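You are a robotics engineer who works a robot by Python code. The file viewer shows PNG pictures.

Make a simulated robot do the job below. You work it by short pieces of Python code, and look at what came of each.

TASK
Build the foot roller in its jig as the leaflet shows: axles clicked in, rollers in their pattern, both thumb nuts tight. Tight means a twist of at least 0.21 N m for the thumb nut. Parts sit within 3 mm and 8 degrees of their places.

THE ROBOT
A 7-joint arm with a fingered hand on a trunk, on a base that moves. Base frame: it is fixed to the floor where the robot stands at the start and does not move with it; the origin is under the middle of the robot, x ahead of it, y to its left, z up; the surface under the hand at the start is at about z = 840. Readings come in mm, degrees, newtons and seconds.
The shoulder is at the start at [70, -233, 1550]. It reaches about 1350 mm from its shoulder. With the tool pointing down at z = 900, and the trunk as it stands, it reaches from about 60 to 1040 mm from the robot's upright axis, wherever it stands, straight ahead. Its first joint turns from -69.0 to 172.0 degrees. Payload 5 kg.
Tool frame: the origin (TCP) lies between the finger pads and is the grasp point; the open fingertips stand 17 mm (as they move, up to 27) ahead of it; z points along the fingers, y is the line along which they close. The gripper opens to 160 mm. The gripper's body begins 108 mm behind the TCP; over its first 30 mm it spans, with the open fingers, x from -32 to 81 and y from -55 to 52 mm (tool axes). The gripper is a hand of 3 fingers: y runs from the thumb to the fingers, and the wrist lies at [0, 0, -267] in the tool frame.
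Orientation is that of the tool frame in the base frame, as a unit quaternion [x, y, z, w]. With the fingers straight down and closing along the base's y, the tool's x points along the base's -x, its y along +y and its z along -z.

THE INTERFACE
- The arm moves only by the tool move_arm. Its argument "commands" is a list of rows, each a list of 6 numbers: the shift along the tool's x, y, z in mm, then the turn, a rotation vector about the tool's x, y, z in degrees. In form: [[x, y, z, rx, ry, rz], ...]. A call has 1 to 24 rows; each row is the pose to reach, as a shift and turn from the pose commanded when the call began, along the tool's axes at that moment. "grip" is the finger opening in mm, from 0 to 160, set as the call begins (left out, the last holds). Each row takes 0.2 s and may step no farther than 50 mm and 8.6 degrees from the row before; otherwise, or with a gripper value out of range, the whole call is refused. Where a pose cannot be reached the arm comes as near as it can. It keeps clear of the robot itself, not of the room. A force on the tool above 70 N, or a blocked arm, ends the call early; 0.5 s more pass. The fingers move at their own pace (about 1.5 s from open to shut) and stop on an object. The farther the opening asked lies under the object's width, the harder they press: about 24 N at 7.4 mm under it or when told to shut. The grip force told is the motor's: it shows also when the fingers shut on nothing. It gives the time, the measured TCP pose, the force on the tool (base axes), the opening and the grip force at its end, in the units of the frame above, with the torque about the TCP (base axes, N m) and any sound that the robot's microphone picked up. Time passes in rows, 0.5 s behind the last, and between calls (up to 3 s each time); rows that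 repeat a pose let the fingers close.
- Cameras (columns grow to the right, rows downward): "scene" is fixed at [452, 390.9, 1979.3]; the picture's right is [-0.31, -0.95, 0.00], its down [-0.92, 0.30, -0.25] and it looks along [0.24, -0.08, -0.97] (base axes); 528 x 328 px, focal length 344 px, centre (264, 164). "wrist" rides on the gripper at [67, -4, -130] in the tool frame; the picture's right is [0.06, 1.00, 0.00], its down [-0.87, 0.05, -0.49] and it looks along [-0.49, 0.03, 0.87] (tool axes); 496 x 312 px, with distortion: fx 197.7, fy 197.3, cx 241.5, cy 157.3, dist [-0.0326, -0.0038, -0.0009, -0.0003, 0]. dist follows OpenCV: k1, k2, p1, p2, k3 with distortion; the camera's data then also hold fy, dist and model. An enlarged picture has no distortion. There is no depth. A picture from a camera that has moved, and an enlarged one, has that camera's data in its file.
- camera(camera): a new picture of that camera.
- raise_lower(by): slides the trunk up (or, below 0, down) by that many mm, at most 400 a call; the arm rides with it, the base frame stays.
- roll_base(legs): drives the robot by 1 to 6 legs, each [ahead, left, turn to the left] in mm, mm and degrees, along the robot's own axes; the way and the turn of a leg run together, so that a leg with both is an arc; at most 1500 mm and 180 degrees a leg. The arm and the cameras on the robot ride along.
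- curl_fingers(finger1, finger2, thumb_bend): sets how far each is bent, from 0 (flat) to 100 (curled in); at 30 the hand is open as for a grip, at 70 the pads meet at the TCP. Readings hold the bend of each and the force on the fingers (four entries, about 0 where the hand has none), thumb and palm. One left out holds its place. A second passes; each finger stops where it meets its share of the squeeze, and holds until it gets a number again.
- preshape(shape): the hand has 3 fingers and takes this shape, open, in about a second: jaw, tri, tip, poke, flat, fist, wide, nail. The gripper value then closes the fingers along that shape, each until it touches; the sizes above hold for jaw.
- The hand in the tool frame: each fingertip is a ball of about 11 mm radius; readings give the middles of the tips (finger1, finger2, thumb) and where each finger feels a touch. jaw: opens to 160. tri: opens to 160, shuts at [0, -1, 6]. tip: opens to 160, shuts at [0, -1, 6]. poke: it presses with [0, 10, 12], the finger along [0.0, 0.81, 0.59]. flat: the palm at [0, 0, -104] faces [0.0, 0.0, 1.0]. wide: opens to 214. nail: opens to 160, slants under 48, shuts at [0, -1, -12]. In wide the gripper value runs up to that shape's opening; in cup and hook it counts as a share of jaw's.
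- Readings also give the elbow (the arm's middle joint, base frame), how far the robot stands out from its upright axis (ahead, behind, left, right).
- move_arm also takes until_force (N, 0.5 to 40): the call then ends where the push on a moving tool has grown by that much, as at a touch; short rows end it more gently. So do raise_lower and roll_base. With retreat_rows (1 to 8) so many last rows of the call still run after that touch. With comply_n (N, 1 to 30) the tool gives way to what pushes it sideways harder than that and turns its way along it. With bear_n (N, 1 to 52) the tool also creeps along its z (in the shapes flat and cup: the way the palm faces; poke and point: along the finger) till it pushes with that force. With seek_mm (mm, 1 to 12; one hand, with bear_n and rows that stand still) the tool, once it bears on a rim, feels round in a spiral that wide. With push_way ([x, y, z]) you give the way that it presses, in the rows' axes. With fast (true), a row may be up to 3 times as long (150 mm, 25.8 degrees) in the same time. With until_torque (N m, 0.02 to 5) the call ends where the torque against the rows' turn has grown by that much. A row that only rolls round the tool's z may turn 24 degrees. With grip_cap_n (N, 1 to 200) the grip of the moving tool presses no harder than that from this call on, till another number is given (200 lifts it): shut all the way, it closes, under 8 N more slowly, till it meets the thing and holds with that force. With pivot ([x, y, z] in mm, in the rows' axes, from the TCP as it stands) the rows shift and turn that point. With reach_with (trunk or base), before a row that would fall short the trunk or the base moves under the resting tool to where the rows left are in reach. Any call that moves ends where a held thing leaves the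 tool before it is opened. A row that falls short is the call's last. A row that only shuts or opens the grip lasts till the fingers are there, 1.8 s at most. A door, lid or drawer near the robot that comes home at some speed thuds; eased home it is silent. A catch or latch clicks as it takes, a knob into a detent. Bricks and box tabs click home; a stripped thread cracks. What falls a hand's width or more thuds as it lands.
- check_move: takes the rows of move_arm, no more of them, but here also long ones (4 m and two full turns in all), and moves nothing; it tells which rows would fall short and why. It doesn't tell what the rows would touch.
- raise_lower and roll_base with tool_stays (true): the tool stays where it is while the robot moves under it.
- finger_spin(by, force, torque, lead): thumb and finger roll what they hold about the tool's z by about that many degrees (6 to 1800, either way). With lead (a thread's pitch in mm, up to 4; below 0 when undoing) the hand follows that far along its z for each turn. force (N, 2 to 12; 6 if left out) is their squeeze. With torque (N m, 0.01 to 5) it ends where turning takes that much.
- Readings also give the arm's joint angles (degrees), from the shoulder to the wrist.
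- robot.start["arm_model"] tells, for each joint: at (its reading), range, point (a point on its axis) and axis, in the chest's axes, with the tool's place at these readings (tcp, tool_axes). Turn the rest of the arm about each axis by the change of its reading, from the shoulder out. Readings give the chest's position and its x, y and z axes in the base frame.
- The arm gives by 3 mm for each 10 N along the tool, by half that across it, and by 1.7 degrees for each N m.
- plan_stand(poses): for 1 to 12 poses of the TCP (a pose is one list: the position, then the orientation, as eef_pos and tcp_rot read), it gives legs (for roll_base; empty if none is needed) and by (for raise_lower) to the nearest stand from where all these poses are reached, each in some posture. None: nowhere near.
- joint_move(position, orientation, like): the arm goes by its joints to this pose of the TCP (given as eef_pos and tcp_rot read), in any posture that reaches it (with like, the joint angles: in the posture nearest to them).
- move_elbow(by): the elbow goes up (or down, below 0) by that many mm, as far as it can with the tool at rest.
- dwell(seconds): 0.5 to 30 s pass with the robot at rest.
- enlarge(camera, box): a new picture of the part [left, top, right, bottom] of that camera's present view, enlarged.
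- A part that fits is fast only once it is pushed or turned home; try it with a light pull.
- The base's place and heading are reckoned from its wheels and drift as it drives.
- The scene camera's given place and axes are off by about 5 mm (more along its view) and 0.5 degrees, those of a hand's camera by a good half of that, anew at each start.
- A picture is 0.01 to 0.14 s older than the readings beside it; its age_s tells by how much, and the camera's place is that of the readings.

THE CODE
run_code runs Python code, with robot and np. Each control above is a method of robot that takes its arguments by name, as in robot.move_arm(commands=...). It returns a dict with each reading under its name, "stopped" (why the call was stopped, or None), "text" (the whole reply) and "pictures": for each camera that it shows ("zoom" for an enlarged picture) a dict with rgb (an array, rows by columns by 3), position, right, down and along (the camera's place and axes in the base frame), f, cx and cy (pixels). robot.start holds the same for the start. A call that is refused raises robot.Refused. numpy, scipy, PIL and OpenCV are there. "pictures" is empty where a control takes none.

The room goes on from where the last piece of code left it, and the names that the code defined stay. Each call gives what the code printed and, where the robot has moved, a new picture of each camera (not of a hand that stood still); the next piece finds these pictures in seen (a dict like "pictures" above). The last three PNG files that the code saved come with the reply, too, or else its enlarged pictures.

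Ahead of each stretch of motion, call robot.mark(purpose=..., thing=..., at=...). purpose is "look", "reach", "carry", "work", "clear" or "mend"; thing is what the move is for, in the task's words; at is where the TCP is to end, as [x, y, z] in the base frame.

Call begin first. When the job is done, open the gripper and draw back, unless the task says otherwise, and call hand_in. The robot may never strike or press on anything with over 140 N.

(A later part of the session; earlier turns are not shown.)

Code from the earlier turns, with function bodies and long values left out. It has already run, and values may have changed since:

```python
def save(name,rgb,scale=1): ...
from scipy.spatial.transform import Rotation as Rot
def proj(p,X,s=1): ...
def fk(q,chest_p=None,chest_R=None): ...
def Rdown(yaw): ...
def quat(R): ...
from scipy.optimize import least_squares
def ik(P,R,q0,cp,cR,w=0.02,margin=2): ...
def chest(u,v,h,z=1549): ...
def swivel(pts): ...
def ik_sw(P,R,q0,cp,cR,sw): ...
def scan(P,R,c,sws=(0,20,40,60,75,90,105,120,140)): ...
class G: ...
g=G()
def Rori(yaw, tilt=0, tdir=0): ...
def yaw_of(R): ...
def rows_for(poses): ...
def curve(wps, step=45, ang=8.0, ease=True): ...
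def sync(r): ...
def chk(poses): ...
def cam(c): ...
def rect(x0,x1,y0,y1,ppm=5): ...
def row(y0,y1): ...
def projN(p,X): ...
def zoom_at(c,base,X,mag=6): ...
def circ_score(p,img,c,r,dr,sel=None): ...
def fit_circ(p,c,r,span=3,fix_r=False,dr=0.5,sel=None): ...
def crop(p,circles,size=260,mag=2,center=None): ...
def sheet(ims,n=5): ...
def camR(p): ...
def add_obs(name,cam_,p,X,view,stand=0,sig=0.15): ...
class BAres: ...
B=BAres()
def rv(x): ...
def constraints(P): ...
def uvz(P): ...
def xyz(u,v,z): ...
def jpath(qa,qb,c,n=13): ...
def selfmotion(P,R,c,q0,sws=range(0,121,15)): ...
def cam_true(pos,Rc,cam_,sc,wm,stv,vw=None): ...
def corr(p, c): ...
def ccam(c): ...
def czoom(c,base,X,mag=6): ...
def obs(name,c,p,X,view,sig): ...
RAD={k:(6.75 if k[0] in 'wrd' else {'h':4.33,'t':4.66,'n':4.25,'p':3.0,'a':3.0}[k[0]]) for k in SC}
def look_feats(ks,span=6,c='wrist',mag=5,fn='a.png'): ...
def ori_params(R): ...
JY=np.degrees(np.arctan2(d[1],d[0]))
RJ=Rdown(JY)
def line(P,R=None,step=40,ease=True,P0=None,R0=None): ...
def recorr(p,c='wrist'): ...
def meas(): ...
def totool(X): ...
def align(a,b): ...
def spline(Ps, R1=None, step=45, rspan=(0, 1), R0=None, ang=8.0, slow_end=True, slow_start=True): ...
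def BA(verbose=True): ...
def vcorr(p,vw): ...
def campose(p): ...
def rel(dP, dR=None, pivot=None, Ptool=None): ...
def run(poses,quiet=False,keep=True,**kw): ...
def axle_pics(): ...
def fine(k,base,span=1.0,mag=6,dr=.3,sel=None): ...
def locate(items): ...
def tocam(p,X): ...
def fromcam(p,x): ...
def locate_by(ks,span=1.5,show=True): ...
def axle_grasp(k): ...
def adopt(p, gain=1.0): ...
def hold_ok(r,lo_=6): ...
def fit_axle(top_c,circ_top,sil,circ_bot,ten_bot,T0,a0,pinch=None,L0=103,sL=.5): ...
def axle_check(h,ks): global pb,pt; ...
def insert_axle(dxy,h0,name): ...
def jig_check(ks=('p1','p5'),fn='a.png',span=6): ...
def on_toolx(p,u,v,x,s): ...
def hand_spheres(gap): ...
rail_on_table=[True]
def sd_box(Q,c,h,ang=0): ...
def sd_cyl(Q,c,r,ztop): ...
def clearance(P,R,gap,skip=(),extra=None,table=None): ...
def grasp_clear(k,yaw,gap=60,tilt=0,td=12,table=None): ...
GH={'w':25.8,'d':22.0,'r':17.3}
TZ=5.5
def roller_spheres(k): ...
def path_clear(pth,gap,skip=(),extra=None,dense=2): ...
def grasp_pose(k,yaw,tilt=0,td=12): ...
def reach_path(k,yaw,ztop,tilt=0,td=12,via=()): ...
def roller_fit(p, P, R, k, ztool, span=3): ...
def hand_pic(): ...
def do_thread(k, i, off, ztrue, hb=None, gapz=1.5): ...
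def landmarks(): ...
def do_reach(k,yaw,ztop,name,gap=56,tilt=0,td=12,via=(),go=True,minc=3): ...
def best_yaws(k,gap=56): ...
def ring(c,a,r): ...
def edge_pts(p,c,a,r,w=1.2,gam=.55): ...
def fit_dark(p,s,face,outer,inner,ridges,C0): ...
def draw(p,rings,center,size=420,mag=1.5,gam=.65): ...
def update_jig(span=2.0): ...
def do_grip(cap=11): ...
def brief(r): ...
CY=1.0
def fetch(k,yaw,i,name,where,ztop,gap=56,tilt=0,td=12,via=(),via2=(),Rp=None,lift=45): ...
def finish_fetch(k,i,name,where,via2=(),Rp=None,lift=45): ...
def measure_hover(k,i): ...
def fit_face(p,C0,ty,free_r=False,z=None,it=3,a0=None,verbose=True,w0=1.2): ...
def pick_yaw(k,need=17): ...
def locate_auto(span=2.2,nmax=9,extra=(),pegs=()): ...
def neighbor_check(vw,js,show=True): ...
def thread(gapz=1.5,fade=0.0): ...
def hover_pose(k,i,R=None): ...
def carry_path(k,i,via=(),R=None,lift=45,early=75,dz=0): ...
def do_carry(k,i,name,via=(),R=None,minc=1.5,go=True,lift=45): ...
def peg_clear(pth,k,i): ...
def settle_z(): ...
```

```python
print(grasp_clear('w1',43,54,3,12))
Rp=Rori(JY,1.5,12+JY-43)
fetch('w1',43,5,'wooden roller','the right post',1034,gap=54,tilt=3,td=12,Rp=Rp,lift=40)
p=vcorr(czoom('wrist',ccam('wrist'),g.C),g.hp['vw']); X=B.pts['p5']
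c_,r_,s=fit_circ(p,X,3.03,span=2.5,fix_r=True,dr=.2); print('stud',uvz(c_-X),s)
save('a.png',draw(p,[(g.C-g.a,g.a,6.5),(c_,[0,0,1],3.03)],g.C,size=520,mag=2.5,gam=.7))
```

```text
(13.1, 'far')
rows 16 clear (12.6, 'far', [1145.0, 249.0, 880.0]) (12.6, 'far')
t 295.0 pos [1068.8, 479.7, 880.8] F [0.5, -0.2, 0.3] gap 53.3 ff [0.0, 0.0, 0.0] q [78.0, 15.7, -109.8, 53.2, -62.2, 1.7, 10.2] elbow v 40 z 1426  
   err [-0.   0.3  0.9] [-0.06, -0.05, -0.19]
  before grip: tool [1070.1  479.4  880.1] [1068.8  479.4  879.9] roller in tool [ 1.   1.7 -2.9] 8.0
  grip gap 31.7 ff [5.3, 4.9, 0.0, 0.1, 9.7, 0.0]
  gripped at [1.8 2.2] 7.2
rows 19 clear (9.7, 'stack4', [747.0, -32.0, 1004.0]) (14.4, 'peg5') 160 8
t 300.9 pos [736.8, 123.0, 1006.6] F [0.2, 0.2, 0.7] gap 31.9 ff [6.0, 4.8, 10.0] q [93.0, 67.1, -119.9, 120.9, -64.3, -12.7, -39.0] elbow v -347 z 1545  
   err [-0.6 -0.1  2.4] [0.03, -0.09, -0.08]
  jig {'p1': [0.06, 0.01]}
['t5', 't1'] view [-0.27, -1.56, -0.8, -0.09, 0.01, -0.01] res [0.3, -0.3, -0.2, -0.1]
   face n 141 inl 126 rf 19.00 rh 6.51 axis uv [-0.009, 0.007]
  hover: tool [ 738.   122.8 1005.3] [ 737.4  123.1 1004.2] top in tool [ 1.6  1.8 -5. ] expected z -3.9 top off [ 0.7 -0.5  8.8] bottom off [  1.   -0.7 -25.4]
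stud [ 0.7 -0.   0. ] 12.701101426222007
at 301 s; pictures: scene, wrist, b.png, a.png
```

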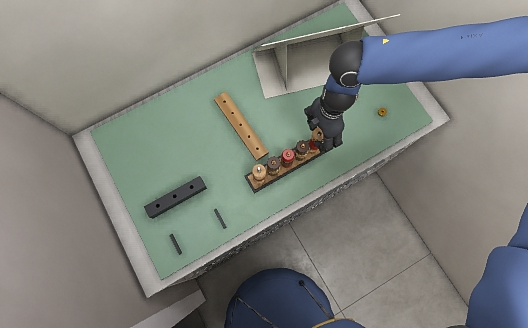

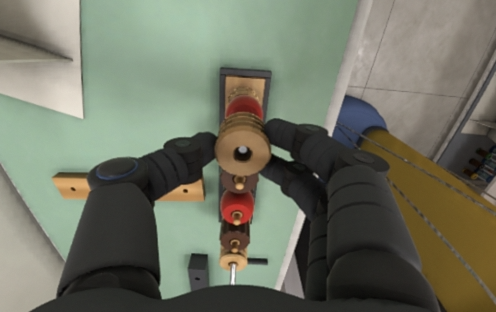

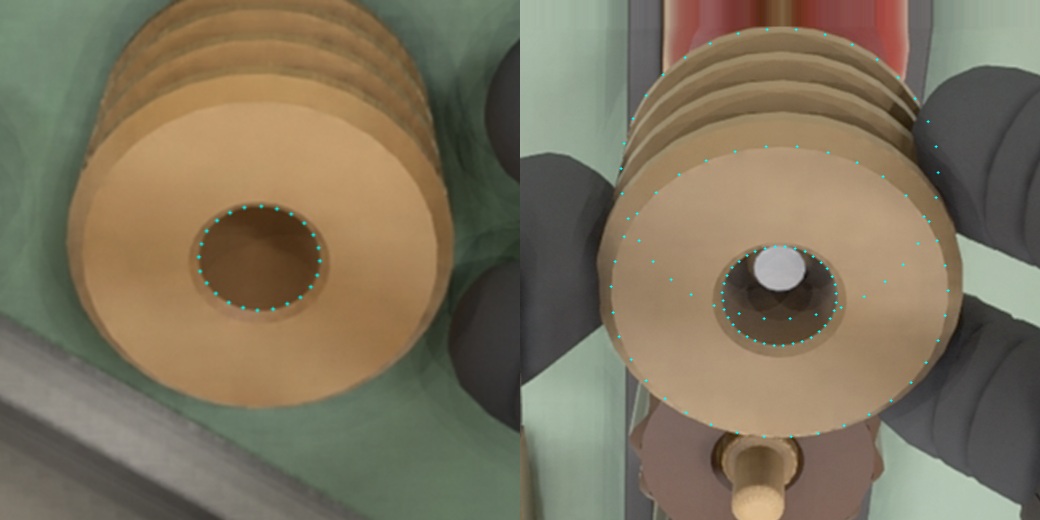

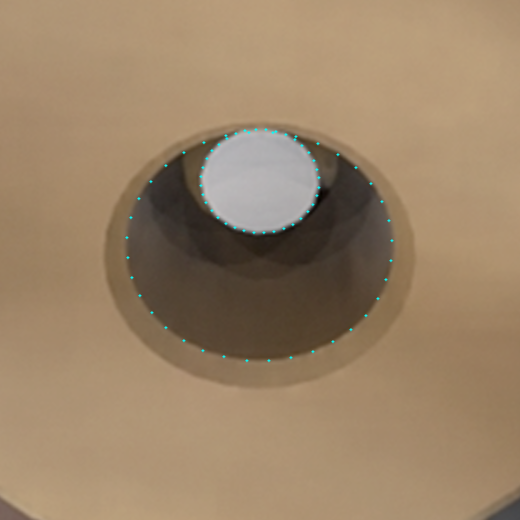

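```python
import inspect
g.peg_xy=g.peg_xy+xyz(.7,0,0)[:2]; settle_z(); r=thread(fade=.4); print(r['text'])
```

```text
t 303.2 pos [736.9, 124.2, 967.4] F [1.1, -0.2, 0.0] gap 31.8 ff [5.9, 4.7, 10.5] q [89.2, 65.9, -120.3, 118.6, -61.0, -14.7, -40.6] elbow v -340 z 1531  
   err [-0.3  0.5  0.4] [-0.13, -0.11, -0.01]
t: 303.2
eef_pos: [736.9, 124.2, 967.4]
tcp_rot: [0.777, -0.63, -0.003, -0.012]
ft_force: [1.1, -0.2, 0.0]
wrist_torque: [0.0, 0.0, 0.01]
finger_gap: 31.8
grasp_force: 10.4
shape: tip
bend: [62.0, 63.0, 62.0]
finger forces: [5.9, 4.7, 0.0, 0.1, 10.5, 0.0]
fingertips: [[15.4, 26.5, 5.7], [-15.2, 24.9, 5.9], [0.3, -25.9, 3.9]]
touch: [[10.5, 19.8, 6.2], [-10.4, 17.9, 5.5], [-1.5, -17.6, 3.4]]
joint angles: [89.2, 65.9, -120.3, 118.6, -61.0, -14.7, -40.6]
elbow: [583.5, -225.0, 1531.2]
joints allow a turn about the tool's z of: [210.0, -130.0]
trunk travel left (down, up): [-942.0, -2.0]
robot x, y, heading: [101.8, 419.5, 12.3]
stands out: [644.0, 280.0, 280.0, 835.0]
chest position: [108.7, 411.7, 1552.0]
chest axes: [[0.9767, 0.2144, -0.0036], [-0.2144, 0.9767, 0.0055], [0.0047, -0.0046, 1.0]]
at 303 s; pictures: scene, wrist
```

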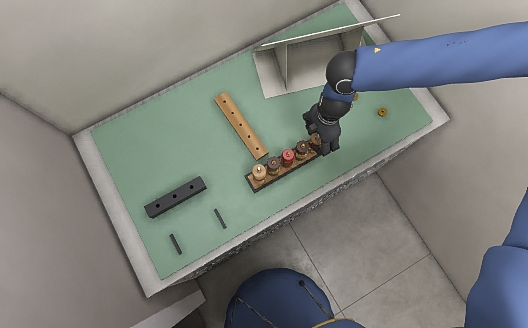

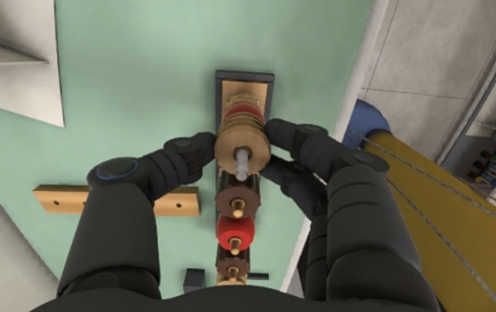

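```python
print({k:np.round(uvz(v),1).tolist() for k,v in B.pts.items()})
print(RAD)
```

```text
{'a1': [826.1, 499.9, 975.9], 'a2': [826.0, 439.9, 975.8], 'a3': [826.0, 380.4, 975.9], 'd1': [1080.5, 518.8, 882.9], 'd2': [1025.4, 382.2, 882.9], 'd3': [848.9, 305.8, 882.9], 'd4': [752.3, 325.9, 883.0], 'd5': [654.4, 28.6, 882.9], 'h2': [745.0, 122.3, 867.8], 'h3': [745.0, 70.3, 867.8], 'h4': [744.9, 18.3, 867.8], 'k2': [825.9, 439.8, 889.4], 'k3': [825.9, 379.9, 888.4], 'n1': [836.6, -266.3, 863.8], 'n2': [736.2, -317.9, 863.9], 'p1': [745.4, 174.8, 1001.4], 'p5': [744.9, -33.2, 1001.4], 'r1': [1112.5, 434.1, 882.9], 'r2': [979.9, 532.4, 882.9], 'r3': [776.9, 529.4, 882.8], 'r4': [867.8, 208.6, 882.9], 't1': [1044.9, 142.7, 867.8], 't2': [993.0, 139.3, 867.8], 't3': [941.1, 135.9, 867.8], 't4': [889.2, 132.6, 867.8], 't5': [837.4, 129.2, 867.8], 'w1': [1144.5, 249.6, 882.8], 'w2': [1062.0, 284.6, 882.9], 'w3': [918.8, 409.7, 882.9], 'w4': [893.4, 490.5, 882.9], 'w5': [744.5, 258.5, 882.9], 'w6': [668.5, -397.4, 882.9], 'A4': [745.1, 18.7, 983.6], 'A2': [745.3, 122.7, 983.6], 'A3': [745.2, 70.7, 983.6], 'SA2': [744.9, 121.4, 970.9]}
{'w1': 6.55, 'w2': 6.55, 'w3': 6.55, 'w4': 6.55, 'w5': 6.55, 'w6': 6.55, 'r1': 6.55, 'r2': 6.55, 'r3': 6.55, 'r4': 6.55, 'd1': 6.55, 'd2': 6.55, 'd3': 6.55, 'd4': 6.55, 'd5': 6.55, 'h2': 4.4, 'h3': 4.4, 'h4': 4.4, 't1': 4.66, 't2': 4.66, 't3': 4.66, 't4': 4.66, 't5': 4.66, 'n1': 4.25, 'n2': 4.25, 'p1': 3.03, 'p5': 3.03, 'a1': 2.4, 'a2': 2.4, 'a3': 2.4, 'A4': 2.4, 'A2': 2.4, 'A3': 2.4, 'SA2': 5.95}
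at 303 s; pictures: none, as the robot has not moved
```

```python
import re
seen_=set()
for t in g.log:
    m=re.search(r'finger_gap: ([\d.]+)',t); f=re.search(r'fingertips: (.*)',t); s=re.search(r'shape: (\w+)',t)
    k=(s.group(1),round(float(m.group(1))/3))
    if k not in seen_: seen_.add(k); print(s.group(1),m.group(1),f.group(1))
print(TZ,CY,GH)
t1,t5,t3=B.pts['t1'],B.pts['t5'],B.pts['t3']; e=(t1-t5)/np.linalg.norm(t1-t5); ry=np.degrees(np.arctan2(e[1],e[0])); print(ry,np.linalg.norm(t1-t5))
Sc=ccam('scene'); ims=[]
for k in ['t1','t2','t3','t4','t5','p1','n2']:
    p=czoom('scene',Sc,B.pts[k]); c_,r_,s=fit_circ(p,B.pts[k],RAD[k],span=2,fix_r=True,dr=.4); print(k,np.round(uvz(c_)-uvz(B.pts[k]),2).tolist(),round(s,1))
p=czoom('scene',Sc,t3,4); save('a.png',p['rgb'],2)
```

```text
jaw 160.0 [[15.2, 88.9, 6.1], [-15.1, 89.1, 6.3], [0.2, -91.8, 4.7]]
jaw 59.8 [[14.9, 39.9, 6.1], [-15.4, 40.3, 5.4], [0.7, -41.8, 4.7]]
jaw 44.0 [[15.2, 31.8, 7.2], [-15.3, 33.3, 6.1], [0.3, -34.4, 4.9]]
jaw 31.4 [[14.9, 26.3, 6.6], [-14.7, 26.8, 5.5], [0.4, -27.0, 4.2]]
jaw 4.5 [[14.8, 10.4, 5.9], [-15.5, 13.6, 5.9], [0.5, -14.2, 3.1]]
tip 26.1 [[15.0, 23.6, 6.1], [-15.6, 22.9, 6.5], [-0.2, -25.3, 5.3]]
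tip 2.5 [[15.9, 13.9, 6.8], [-15.5, 1.5, 2.1], [0.2, -9.6, 3.7]]
tip 0.4 [[15.9, 13.9, 6.8], [-14.9, 0.7, 3.4], [0.1, -10.1, 3.9]]
tip 13.7 [[15.1, 21.4, 5.9], [-15.9, 10.1, 4.4], [-0.2, -18.7, 4.2]]
tip 40.0 [[14.9, 29.9, 6.1], [-15.3, 29.8, 6.1], [-0.2, -31.7, 4.7]]
tip 24.3 [[14.4, 24.7, 7.0], [-15.4, 24.8, 6.5], [0.4, -23.9, 5.5]]
tip 41.1 [[14.7, 30.9, 6.4], [-14.8, 30.3, 6.8], [-0.3, -32.1, 3.7]]
tip 61.5 [[15.1, 41.2, 7.3], [-14.6, 41.2, 6.1], [-0.6, -43.1, 5.3]]
tip 56.7 [[15.1, 37.7, 6.3], [-14.9, 39.2, 6.5], [-0.1, -40.2, 3.8]]
tip 33.3 [[15.4, 23.7, 6.1], [-15.4, 27.4, 6.0], [0.2, -28.7, 5.2]]
tip 31.1 [[15.3, 25.8, 5.6], [-15.3, 26.7, 7.3], [0.4, -26.9, 5.0]]
tip 54.7 [[14.8, 38.6, 5.8], [-14.2, 38.7, 6.7], [0.1, -40.7, 5.5]]
tip 34.6 [[15.2, 27.7, 6.5], [-15.2, 27.4, 5.8], [0.0, -25.8, 3.7]]
5.5 1.0 {'w': 25.8, 'd': 22.0, 'r': 17.3}
15.63327725932947 207.97083718559506
t1 [0.05, 0.02, 0.0] 10.3
t2 [0.0, 0.03, 0.0] 10.6
t3 [0.02, 0.04, 0.0] 10.7
t4 [0.05, -0.04, 0.0] 11.3
t5 [-0.07, 0.01, 0.0] 11.4
p1 [-0.15, -0.0, 0.0] 13.0
n2 [-0.06, -0.02, 0.0] 8.3
at 303 s; pictures: a.png
```

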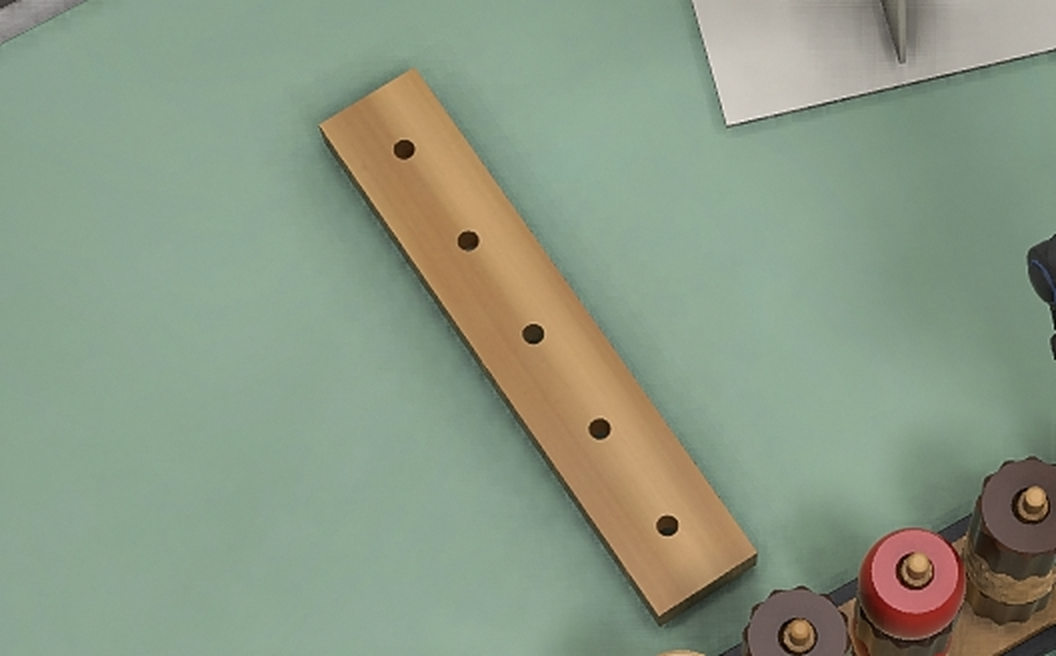

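```python
OFF=24.0
Rg=Rdown(ry); gp=t3-e*OFF; gp[2]=868.0; gp=gp-Rg[:,1]*(-0.8)*0
up=np.r_[g.P[:2],1036]; d=gp-up; d[2]=0; L=np.linalg.norm(d); ee=d/L
pts=[g.P,up-[0,0,8],up+ee*50+[0,0,8],np.r_[(gp-ee*55)[:2],1000],gp+[0,0,55],gp]
L1=up[2]-g.P[2]; tot=L1+L+(up[2]-gp[2])*.8
pth=spline(pts,Rg,rspan=(L1/tot,1-50/tot))
c=path_clear(pth,72,skip=('rail','stack5','peg5')); c2=min(clearance(P_,R_,72) for P_,R_ in pth[3:]); print(len(pth),c,c2,uvz(gp))
r=robot.check_move(commands=rows_for(pth[:24])); print(r['text'])
assert 'every row' in r['text'] and c[0]>5 and c2[0]>3
robot.mark(purpose='clear',thing='wooden roller on the right post',at=g.P.round().tolist())
r=run([(g.P,g.R)],grip=72,quiet=True)
robot.mark(purpose='reach',thing='top rail',at=gp.round().tolist())
r=run(pth); print(r['fingertips'],r['finger forces'])
Wc=ccam('wrist'); 
for k in ['t1','t2','t3','t4','t5']:
    uv=proj(Wc,B.pts[k]); p,c_,s=fine(k,Wc,span=3); P,R=campose(p); print(k,uv.round(),np.round(c_-B.pts[k],2),round(s,1),'in tool',R.T@(c_-P))
```

```text
15 (26.0, 'stack4', [747.0, -31.0, 978.0]) (12.4, 'rail') [917.2 134.3 868. ]
every row is in reach
fingertips at the last pose, as now bent (base frame): [[847.0, 342.0, 862.0], [877.0, 349.0, 862.0], [876.0, 295.0, 864.0]]
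t 308.2 pos [869.5, 321.5, 870.5] F [0.5, -0.5, 5.3] gap 70.9 ff [1.4, 2.0, 1.8] q [77.4, 39.5, -110.8, 92.8, -61.4, -11.2, 49.4] elbow v -173 z 1441  
   err [-0.3  0.9  2.5] [0.34, 0.05, -0.12]
[[14.6, 46.1, 5.5], [-14.3, 46.2, 6.2], [-0.3, -47.8, 4.6]] [1.4, 2.0, 0.1, 0.0, 1.8, 0.0]
t1 [233. 253.] [0.8 0.7 0. ] 10.4 in tool [-127.3   -0.1    3.5]
t2 [234. 220.] [0.4 0.6 0. ] 10.3 in tool [-74.9  -0.4   3.3]
t3 [237. 175.] [0.1 0.4 0. ] 8.5 in tool [-22.5  -0.8   3.2]
t4 [241. 113.] [-0.2  0.1  0. ] 10.3 in tool [29.9 -1.2  3.1]
t5 [246.  25.] [-0.6  0.   0. ] 11.1 in tool [82.2 -1.5  3. ]
at 308 s; pictures: scene, wrist, 848_zoom.png, 849_zoom.png, 850_zoom.png
```

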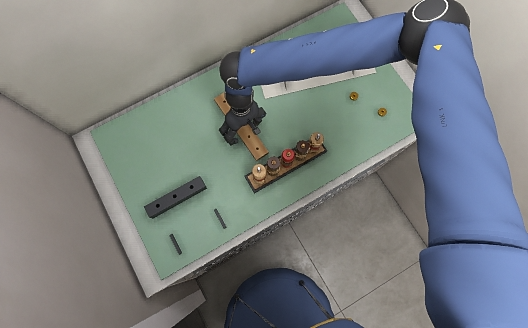

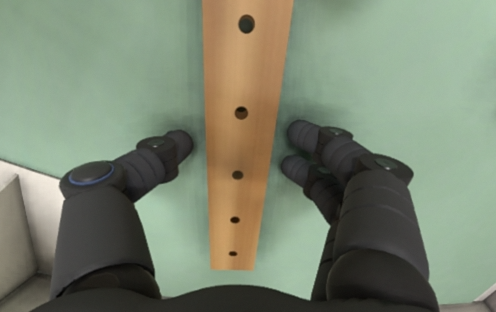

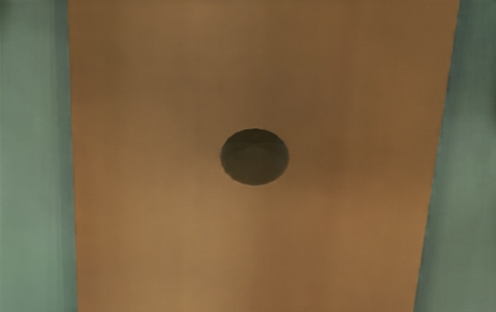

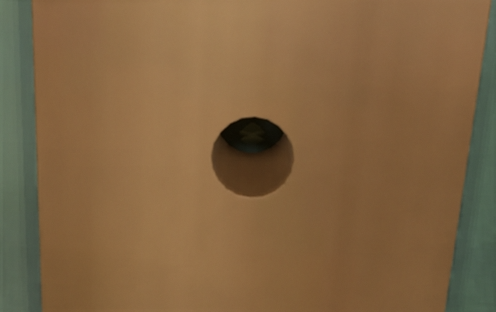

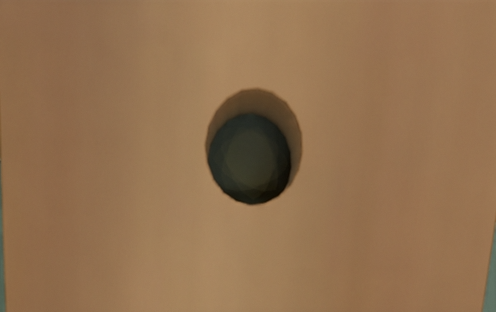

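```python
print(g.last['text']); print(g.P)
p=robot.enlarge(camera='wrist',box=[140,90,350,222])['pictures']['zoom']; save('a.png',p['rgb'],2)
```

```text
t: 308.2
eef_pos: [869.5, 321.5, 870.5]
tcp_rot: [-0.135, 0.991, 0.003, 0.0]
ft_force: [0.5, -0.5, 5.3]
wrist_torque: [0.05, -0.01, 0.01]
finger_gap: 70.9
grasp_force: 0.1
shape: tip
bend: [52.0, 52.0, 52.0]
finger forces: [1.4, 2.0, 0.1, 0.0, 1.8, 0.0]
fingertips: [[14.6, 46.1, 5.5], [-14.3, 46.2, 6.2], [-0.3, -47.8, 4.6]]
touch: [[14.7, 46.3, 18.9], [-14.6, 46.7, 18.6], [0.5, -53.8, 18.4]]
joint angles: [77.4, 39.5, -110.8, 92.8, -61.4, -11.2, 49.4]
elbow: [724.2, -23.8, 1440.8]
joints allow a turn about the tool's z of: [130.0, -230.0]
trunk travel left (down, up): [-942.0, -2.0]
robot x, y, heading: [101.8, 419.5, 12.3]
stands out: [817.0, 280.0, 280.0, 666.0]
chest position: [109.9, 413.2, 1552.2]
chest axes: [[0.9767, 0.2146, -0.0042], [-0.2146, 0.9767, 0.0041], [0.005, -0.0031, 1.0]]
[869.8 320.6 868. ]
at 308 s; pictures: a.png
```

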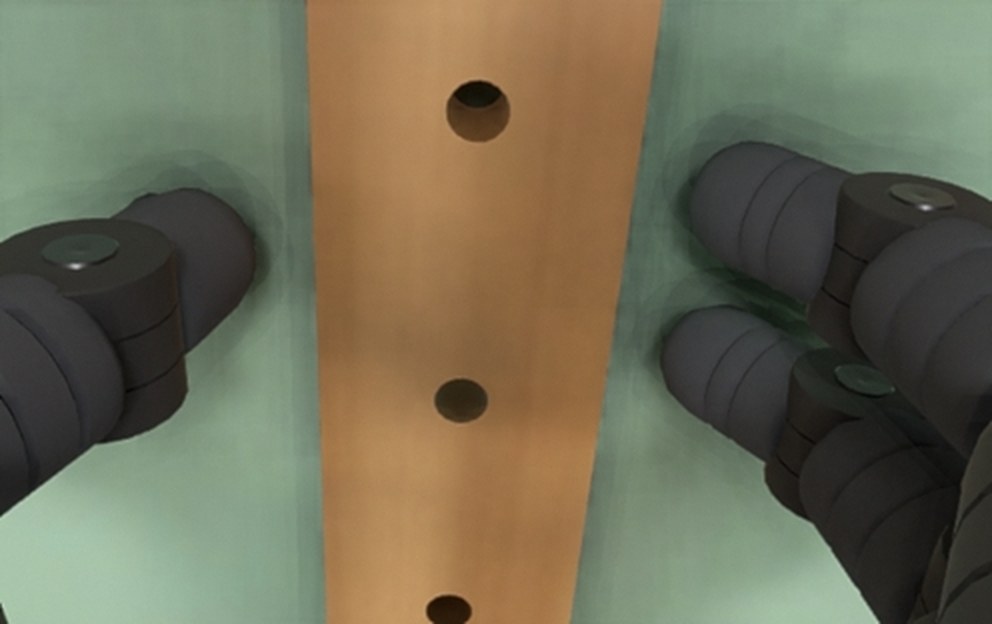

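```python
r=run([(g.P+[0,0,.7],g.R)],grip=0,grip_cap_n=20); 
for k in ['finger_gap','grasp_force','finger forces','fingertips','touch','ft_force']: print(k,r[k])
def rail_fit(guess,verbose=True,span=2.5,ks=(0,1,2,3,4),extra=True):
    # guess: (centre, long axis toward t1, normal) of the rail's top face in the base frame; returns rays' fit
    Wc=ccam('wrist'); c0,a0,n0=guess; obs=[]; ims=[]
    for j in ks:
        X=c0+a0*52.0*(2-j); uv=proj(Wc,X)
        if not(5<uv[0]<491 and 5<uv[1]<280): continue
        p=czoom('wrist',Wc,X); c_,r_,s=fit_circ(p,X,4.66,span=span,dr=.3,fix_r=True)
        P,R=campose(p); o=R.T@(p['position']-P); d=R.T@(c_-p['position']); d/=np.linalg.norm(d)
        if s>4: obs.append((j,o,d,s))
        ims.append(crop(p,[(c_,4.66)],size=200,mag=1.5))
    def f(x):
        a=np.array([-1,x[3],x[4]]); a/=np.linalg.norm(a); out=[]
        for j,o,d,s in obs: out.extend(np.cross(x[:3]+a*52.0*(2-j)-o,d))
        return np.array(out)
    s=least_squares(f,np.r_[-22,0,2,0,0]); a=np.array([-1,s.x[3],s.x[4]]); a/=np.linalg.norm(a)
    if verbose: print('rail in tool: centre',s.x[:3].round(2).tolist(),'yaw/pitch deg',np.degrees(s.x[3:]).round(2).tolist(),'res %.2f'%np.abs(s.fun).max(),[(o[0],round(o[3],1)) for o in obs])
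    g.ims=ims; return s.x[:3],a
g.rc,g.ra=rail_fit((t3,e,None)); save('a.png',np.hstack(g.ims))
```

```text
t 308.9 pos [869.8, 321.0, 870.6] F [0.9, -0.2, 5.3] gap 59.5 ff [1.3, 1.7, 2.7] q [77.4, 39.5, -110.8, 92.9, -61.4, -11.2, 49.3] elbow v -173 z 1441  
   err [0.  0.4 1.9] [0.23, 0.03, -0.12]
finger_gap 59.5
grasp_force 0.0
finger forces [1.3, 1.7, 0.0, 0.0, 2.7, 0.1]
fingertips [[15.7, 40.8, 6.0], [-15.6, 41.1, 6.1], [0.1, -40.1, 4.8]]
touch [[14.3, 39.8, 19.0], [-14.0, 40.7, 19.1], [0.0, -46.3, 17.6]]
ft_force [0.9, -0.2, 5.3]
rail in tool: centre [-21.72, -0.44, 2.41] yaw/pitch deg [0.38, 0.18] res 0.03 [(0, np.float64(10.5)), (1, np.float64(10.6)), (2, np.float64(8.5)), (3, np.float64(10.2)), (4, np.float64(11.5))]
at 309 s; pictures: scene, wrist, a.png
```

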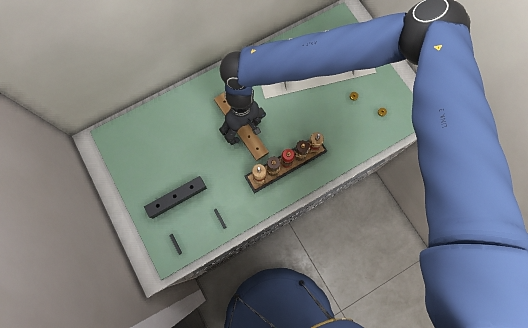

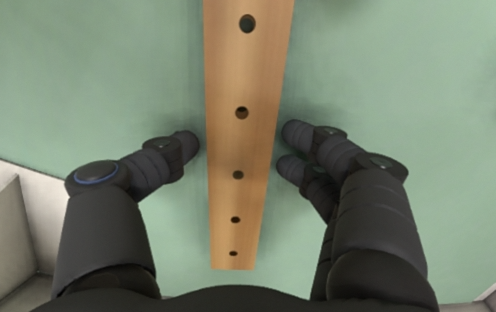

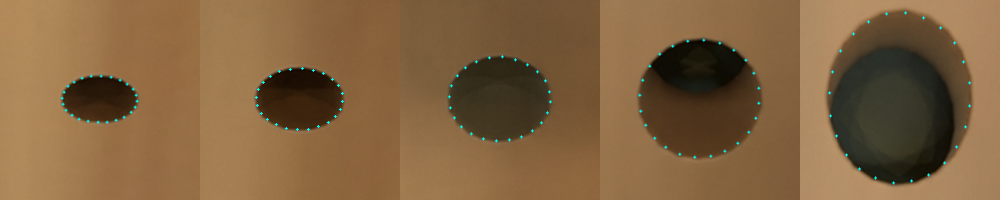

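```python
r=run([(g.P,g.R)],grip=0,grip_cap_n=20); 
for k in ['finger_gap','grasp_force','finger forces','fingertips','touch','ft_force']: print(k,r[k])
g.rc,g.ra=rail_fit((t3,e,None))
p=robot.enlarge(camera='wrist',box=[160,100,330,207])['pictures']['zoom']; save('a.png',p['rgb'],2)
```

```text
t 309.6 pos [869.8, 321.0, 870.9] F [0.3, -0.2, 4.9] gap 47.2 ff [0.8, 4.0, 4.1] q [77.4, 39.4, -110.9, 92.9, -61.5, -11.3, 49.4] elbow v -171 z 1440  
   err [0.  0.4 2.2] [-0.11, -0.02, -0.23]
finger_gap 47.2
grasp_force 14.0
finger forces [0.8, 4.0, 0.0, 0.0, 4.1, 0.0]
fingertips [[15.2, 34.4, 7.0], [-15.0, 34.0, 6.1], [0.1, -35.9, 4.8]]
touch [[15.5, 29.4, 13.1], [-15.0, 30.3, 15.6], [-0.5, -35.5, 13.9]]
ft_force [0.3, -0.2, 4.9]
rail in tool: centre [-21.78, -0.93, 2.79] yaw/pitch deg [0.78, 0.15] res 0.05 [(0, np.float64(10.4)), (1, np.float64(10.7)), (2, np.float64(8.7)), (3, np.float64(10.2)), (4, np.float64(11.4))]
at 310 s; pictures: scene, wrist, a.png
```

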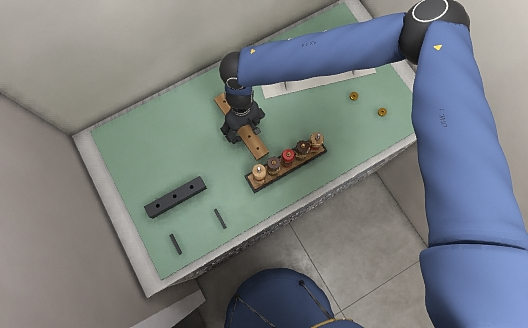

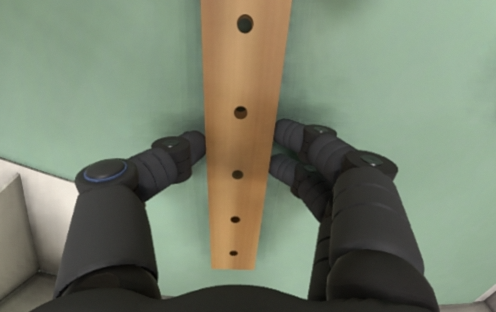

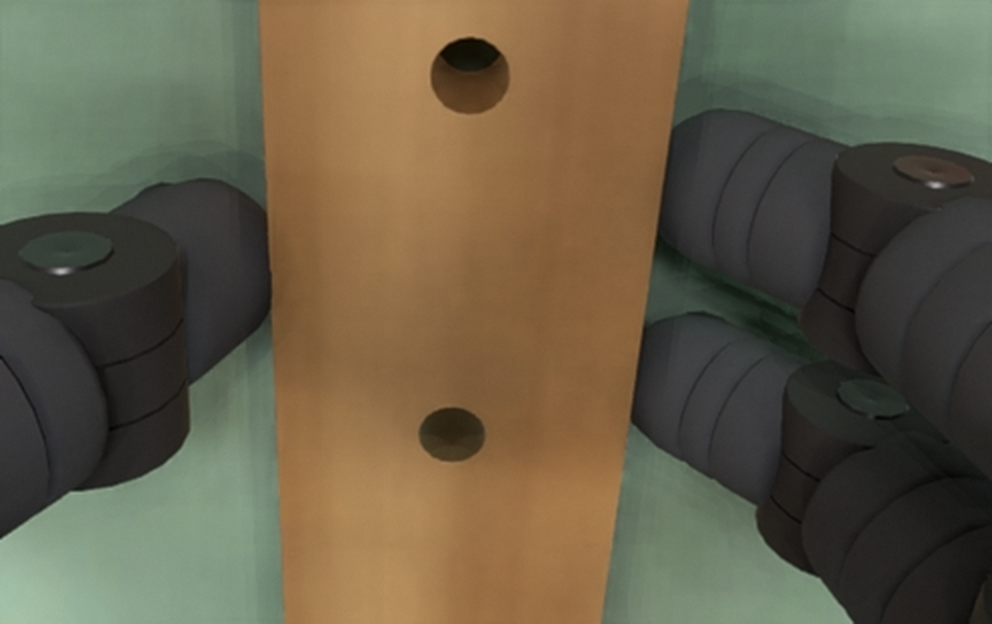

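```python
robot.mark(purpose='carry',thing='top rail',at=xyz(745,48,1030).round().tolist())
P0=g.P.copy(); r=run([(P0+[0,0,z],g.R) for z in (1.5,4,9,16)]); rail_on_table[0]=False
for k in ['finger_gap','grasp_force','finger forces','fingertips','touch','ft_force','wrist_torque']: print(k,r[k])
def rail_world(P,R): return P+R@g.rc,R@g.ra,None
P,R=campose(ccam('wrist'))
g.rc,g.ra=rail_fit(rail_world(P,R),span=4); save('a.png',np.hstack(g.ims))
```

```text
t 310.9 pos [868.3, 320.6, 885.0] F [0.2, -0.5, -1.9] gap 45.7 ff [9.0, 9.1, 18.0] q [78.9, 39.8, -111.3, 94.3, -62.2, -10.7, 50.4] elbow v -174 z 1455  
   err [-1.5  0.   0.3] [-0.02, 0.11, -0.23]
finger_gap 45.7
grasp_force 19.9
finger forces [9.0, 9.1, 0.1, 0.0, 18.0, 0.0]
fingertips [[14.2, 32.6, 6.0], [-15.4, 32.5, 5.4], [0.2, -34.2, 5.1]]
touch [[14.9, 26.1, 4.9], [-15.2, 24.9, 6.2], [0.3, -24.7, 4.6]]
ft_force [0.2, -0.5, -1.9]
wrist_torque [-0.02, 0.05, -0.02]
rail in tool: centre [-21.8, -0.44, 2.4] yaw/pitch deg [0.52, 0.75] res 0.04 [(0, np.float64(10.3)), (1, np.float64(10.9)), (2, np.float64(8.8)), (3, np.float64(9.8)), (4, np.float64(10.4))]
at 311 s; pictures: scene, wrist, a.png
```

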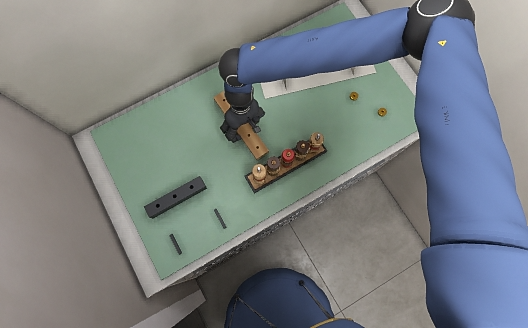

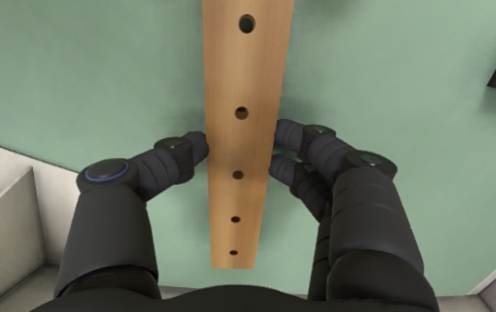

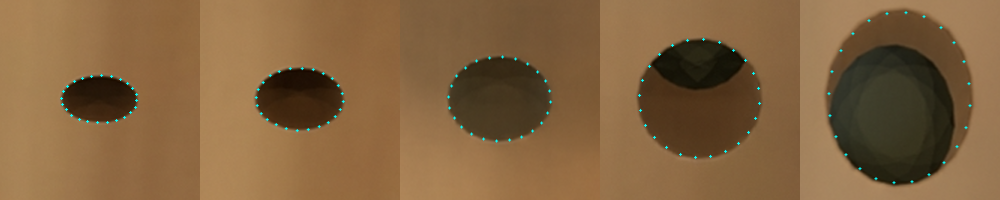

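```python
update_jig()
Sc=ccam('scene')
for k in ['p1','A2','A3','A4','p5']:
    p=czoom('scene',Sc,B.pts[k]); c_,r_,s=fit_circ(p,B.pts[k],RAD[k],span=2,fix_r=True,dr=.4); print(k,np.round(uvz(c_),2).tolist(),round(s,1))
def rail_spheres():
    S=[]
    for t in np.linspace(-125,125,26):
        for y in (-15,0,15): S.append(np.r_[g.rc+g.ra*t+[0,y,9],11.5])
    return np.array(S)
def rail_target(zb):
    # tool pose that puts the rail's holes over the studs, its underside at zb
    a=B.pts['p1']-B.pts['p5']; a[2]=0; a/=np.linalg.norm(a); c=(B.pts['p1']+B.pts['p5'])/2; c[2]=zb+18
    R=align(RJ@g.ra,a)@RJ
    return c-R@g.rc,R
hv,Rh=rail_target(1001.4+6); print(uvz(hv),np.degrees(Rot.from_matrix(Rh@RJ.T).as_rotvec()))
pts=[g.P,g.P+[0,0,60],xyz(895,125,1020),xyz(820,88,1056),hv+[0,0,26],hv]
pth=spline(pts,Rh,step=38,rspan=(.12,.85),ang=7)
print(len(pth),path_clear(pth[:-3],46,extra=rail_spheres(),dense=3),[clearance(P_,R_,46,extra=rail_spheres()) for P_,R_ in pth])
print(robot.check_move(commands=rows_for(pth[:24]))['text'])
```

```text
jig {'p1': [-0.0, -0.01]}
p1 [745.44, 174.76, 1001.41] 13.0
A2 [746.13, 122.06, 983.6] 5.5
A3 [743.3, 71.69, 983.6] 5.2
A4 [746.37, 18.17, 983.6] 5.8
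p5 [745.06, -33.35, 1001.41] 8.1
[ 744.5   49.  1027.5] [ 0.7  0.2 -0.7]
16 (28.9, 'jig', [917.0, 134.0, 892.0]) [(36.1, 'stack2'), (35.8, 'stack2'), (34.8, 'stack2'), (35.0, 'stack2'), (37.6, 'stack3'), (41.1, 'stack3'), (48.2, 'stack3'), (54.9, 'peg4'), (52.7, 'peg4'), (52.1, 'peg5'), (42.2, 'peg5'), (35.0, 'peg5'), (32.0, 'peg5'), (30.9, 'peg5'), (17.7, 'peg5'), (3.5, 'peg5')]
every row is in reach
fingertips at the last pose, as now bent (base frame): [[688.0, 181.0, 1022.0], [682.0, 210.0, 1022.0], [751.0, 208.0, 1023.0]]
at 311 s; pictures: scene, wrist, 885_zoom.png, 886_zoom.png, 887_zoom.png
```

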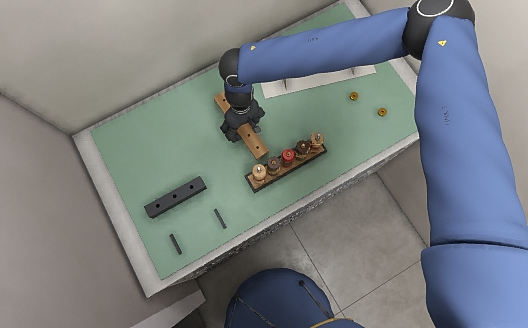

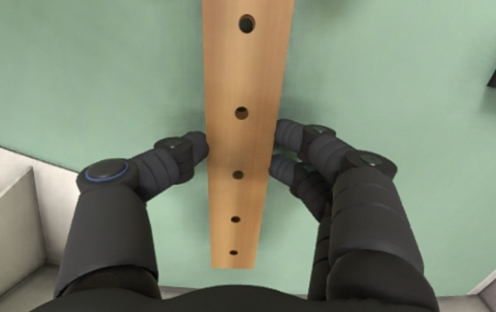

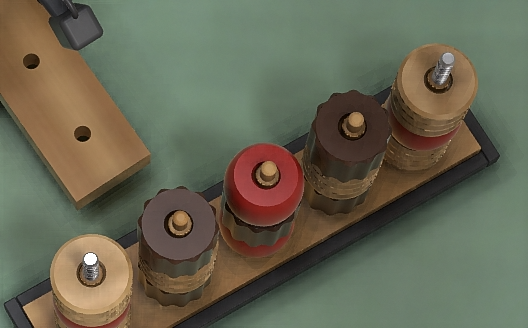

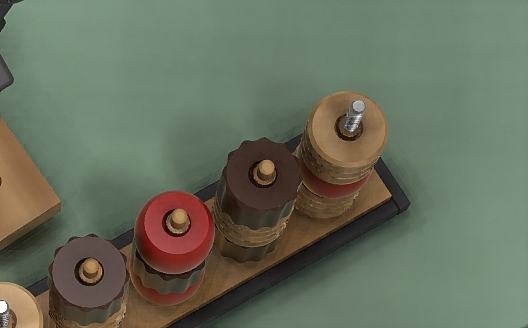

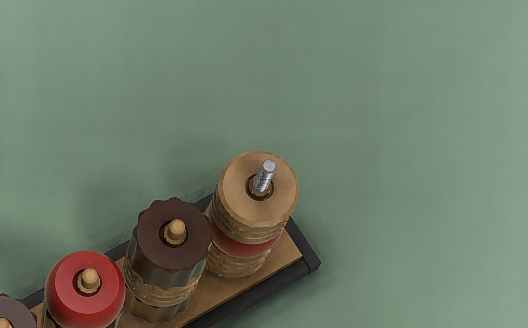

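```python
ims=[]
for k in ['p1','A2','A3','A4','p5']:
    X=B.pts[k]; p=czoom('scene',Sc,X)
    ims.append(draw(p,[(X,[0,0,1],RAD[k]),(np.r_[X[:2],971],[0,0,1],5.95)],X-[0,0,6],size=300,mag=6,gam=.9))
save('a.png',np.hstack(ims))
```

```text
at 311 s; pictures: a.png
```

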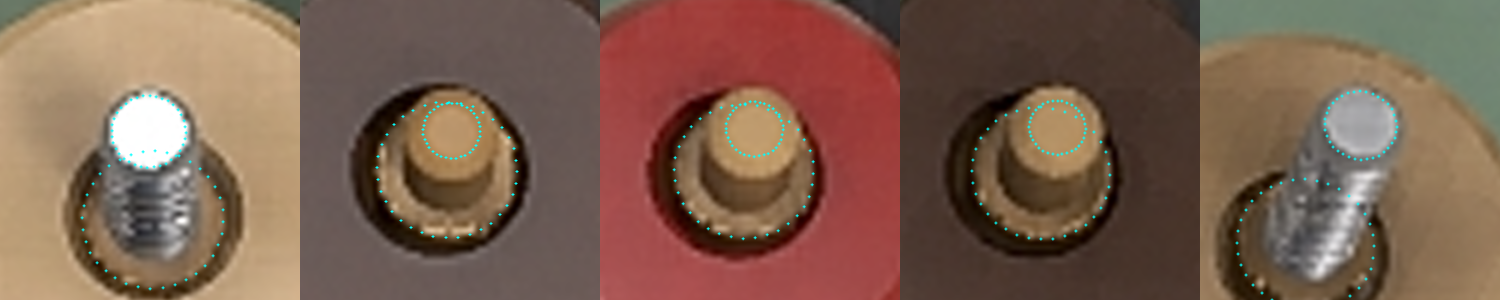

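```python
r=run(pth); assert not r['stopped'] and hold_ok(r,8)
Wc=ccam('wrist'); P,R=campose(Wc)
g.rc,g.ra=rail_fit(rail_world(P,R),span=4)
def through(mag=6):
    Wc=ccam('wrist'); P,R=campose(Wc); c,a,_=rail_world(P,R); X=c-a*104
    p=czoom('wrist',Wc,X,mag); return p,P,R
p,P,R=through(); c,a,_=rail_world(P,R)
print('t5 vs p5',uvz(c-a*104-B.pts['p5']),'t1 vs p1',uvz(c+a*104-B.pts['p1']))
Sc=ccam('scene'); ps=czoom('scene',Sc,c,3.5)
save('b.png',ps['rgb'],2)
save('a.png',draw(p,[(c-a*104,[0,0,1],4.66),(B.pts['p5'],[0,0,1],3.03)],c-a*104,size=600,mag=4))
```

```text
t 314.7 pos [717.9, 202.5, 1027.9] F [0.4, -1.3, -1.3] gap 45.7 ff [9.1, 8.9, 18.0] q [93.9, 59.3, -118.7, 125.0, -67.1, -12.5, -25.8] elbow v -308 z 1556  
   err [-0.5  1.1  0.4] [0.05, 0.09, -0.53]
rail in tool: centre [-21.96, -0.46, 2.7] yaw/pitch deg [0.49, 1.11] res 0.03 [(0, np.float64(12.0)), (1, np.float64(12.8)), (2, np.float64(10.8)), (3, np.float64(11.8)), (4, np.float64(13.6))]
t5 vs p5 [ 0.1  0.5 23.9] t1 vs p1 [ 2.1  0.5 23. ]
at 315 s; pictures: scene, wrist, b.png, a.png
```

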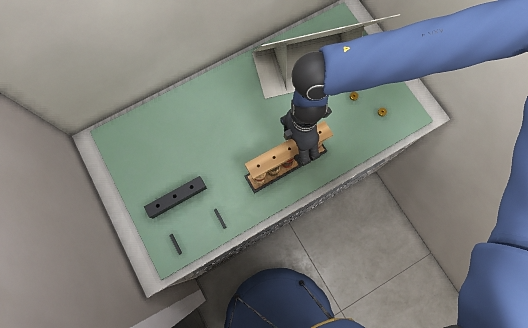

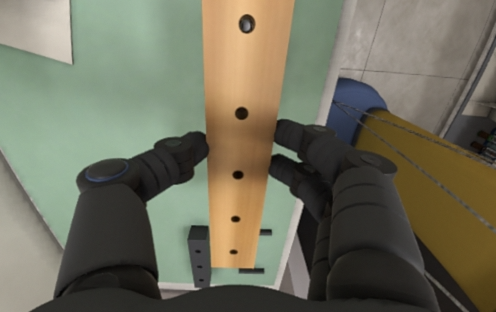

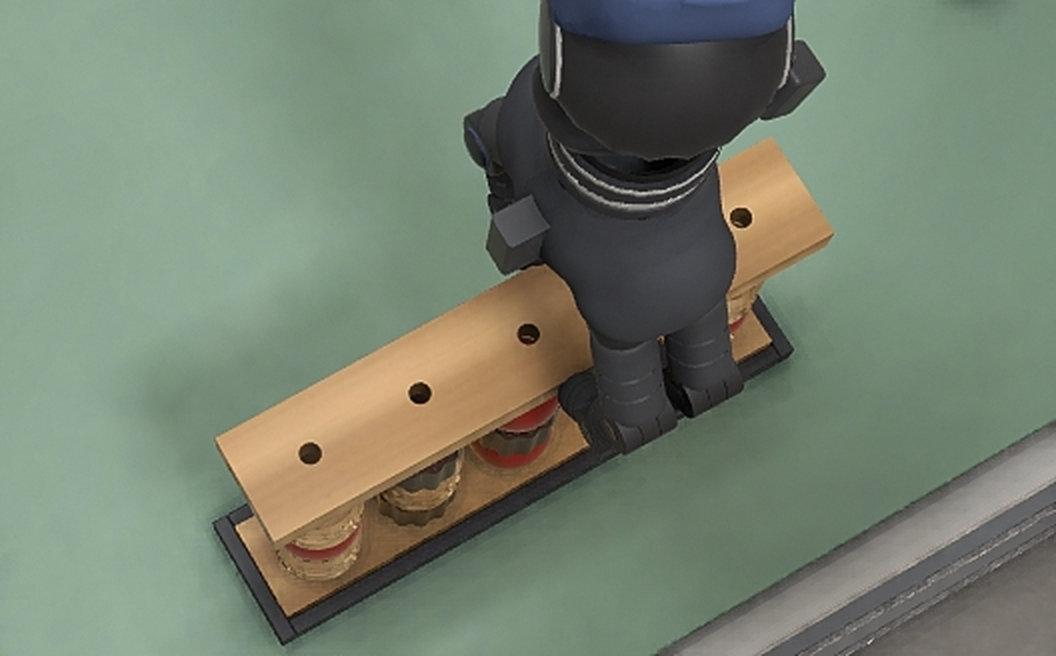

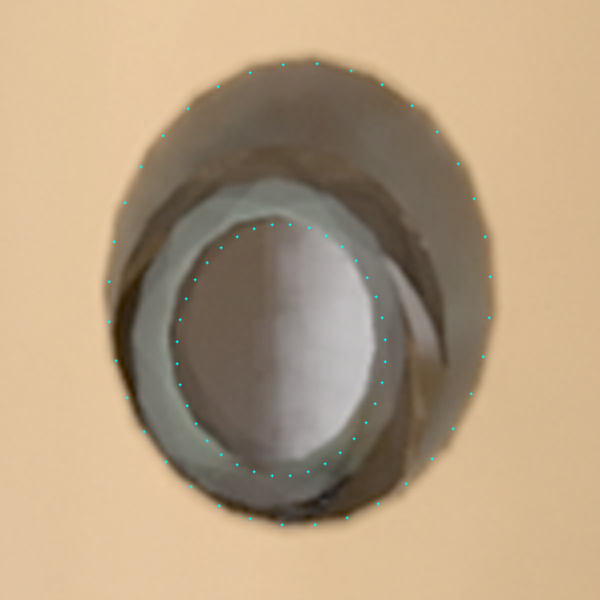

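```python
def rail_scene(zs=None,show=True):
    Wc=ccam('wrist'); P,R=campose(Wc); c,a,_=rail_world(P,R); Sc=ccam('scene'); out={}; ims=[]
    for j,k in enumerate(['p1','A2','A3','A4','p5']):
        if j==3: continue
        X=c+a*52*(2-j); p=czoom('scene',Sc,X); c_,r_,s=fit_circ(p,X,4.66,span=3,fix_r=True,dr=.4); out[j]=c_
        print(k,'hole-peg',np.round(uvz(c_-B.pts[k]),2).tolist(),'wrist says',np.round(uvz(X-B.pts[k]),2).tolist(),round(s,1)); ims.append(crop(p,[(c_,4.66)],mag=5))
    print('t1-t5',np.linalg.norm(out[0]-out[4]))
    if show: save('b.png',np.hstack(ims))
    return out
H=rail_scene()
p,P,R=through(); c,a,_=rail_world(P,R); X=c-a*104
ct,_,s1=fit_circ(p,X,4.66,span=1.5,fix_r=True,dr=.2); cs,rs,s2=fit_circ(p,B.pts['p5']+np.r_[(ct-X)[:2],0],3.03,span=1.2,dr=.15)
print('top rim',uvz(ct),'stud',uvz(cs),rs,s1,s2,'hole-stud',uvz(ct-cs))
save('a.png',draw(p,[(ct,[0,0,1],4.66),(ct-[0,0,18],[0,0,1],4.66),(cs,[0,0,1],rs)],ct,size=600,mag=4))
```

```text
p1 hole-peg [2.01, 0.53, 22.97] wrist says [2.09, 0.51, 22.97] 12.1
A2 hole-peg [1.45, 0.55, 41.01] wrist says [1.58, 0.56, 41.01] 12.8
A3 hole-peg [0.93, 0.53, 41.24] wrist says [1.06, 0.57, 41.24] 10.4
p5 hole-peg [-0.08, 0.42, 23.89] wrist says [0.07, 0.49, 23.89] 12.1
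t1-t5 208.0953159880774
top rim [ 745.   -32.7 1025.3] stud [ 745.8  -32.9 1001.4] 3.5834638648692985 12.390012128212216 7.339796247699923 hole-stud [-0.8  0.1 23.9]
at 315 s; pictures: b.png, a.png
```

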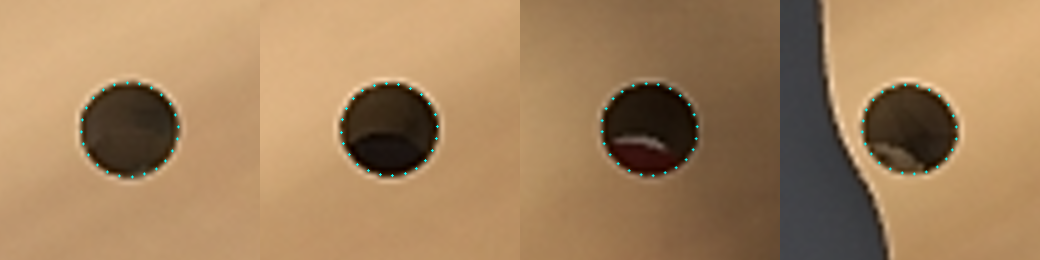

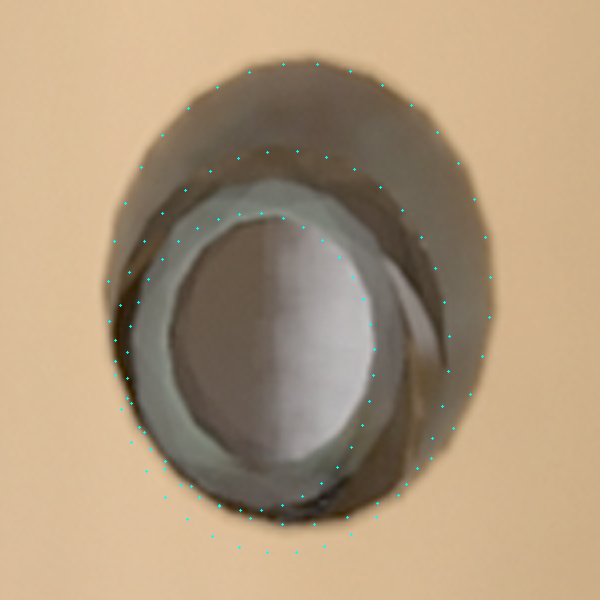

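```python
def rail_correct(h1,h5,dz,lev=True):
    # h1,h5: measured end holes (top face); pose that brings them over the studs, lowered by dz
    a=(h1-h5)/np.linalg.norm(h1-h5); b=B.pts['p1']-B.pts['p5']; b[2]=0; b/=np.linalg.norm(b)
    if not lev: b[2]=a[2]; b/=np.linalg.norm(b)
    dR=align(a,b); c=(h1+h5)/2; d=np.r_[((B.pts['p1']+B.pts['p5'])/2-c)[:2],-dz]
    P,R=campose(ccam('wrist')); print('shift',uvz(d),'turn',np.degrees(Rot.from_matrix(dR).as_rotvec()).round(2).tolist())
    return rel(d,dR,c,P)
Pa,Ra=rail_correct(H[0],H[4],2.8)
r=run([(Pa+[0,0,1.5],Ra),(Pa,Ra)],until_force=6)
P,R=campose(ccam('wrist')); g.rc,g.ra=rail_fit(rail_world(P,R),span=2)
H=rail_scene()
p,P,R=through(); c,a,_=rail_world(P,R)
save('a.png',draw(p,[(c-a*104,[0,0,1],4.66),(c-a*104-[0,0,18],[0,0,1],4.66),(B.pts['p5'],[0,0,1],3.03)],c-a*104,size=600,mag=4))
```

```text
shift [-1.  -0.5 -2.8] turn [0.25, 0.05, 0.58]
t 315.3 pos [719.0, 201.6, 1025.9] F [-0.2, 0.4, -1.9] gap 45.7 ff [9.1, 9.1, 18.0] q [93.7, 59.3, -118.7, 124.8, -67.0, -12.5, -27.0] elbow v -307 z 1555  
   err [1.2 0.8 1.3] [-0.2, 0.03, 0.04]
rail in tool: centre [-21.95, -0.47, 2.69] yaw/pitch deg [0.49, 1.12] res 0.03 [(0, np.float64(11.5)), (1, np.float64(12.7)), (2, np.float64(11.2)), (3, np.float64(11.8)), (4, np.float64(13.8))]
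p1 hole-peg [-1.02, -0.18, 21.61] wrist says [-0.68, -0.23, 21.61] 12.2
A2 hole-peg [-0.88, -0.2, 39.63] wrist says [-0.28, -0.19, 39.63] 12.8
A3 hole-peg [-0.77, -0.23, 39.83] wrist says [0.12, -0.18, 39.83] 10.4
p5 hole-peg [-0.45, -0.38, 22.43] wrist says [0.97, -0.27, 22.43] 12.3
t1-t5 208.16360583492488
at 315 s; pictures: scene, wrist, b.png, a.png
```

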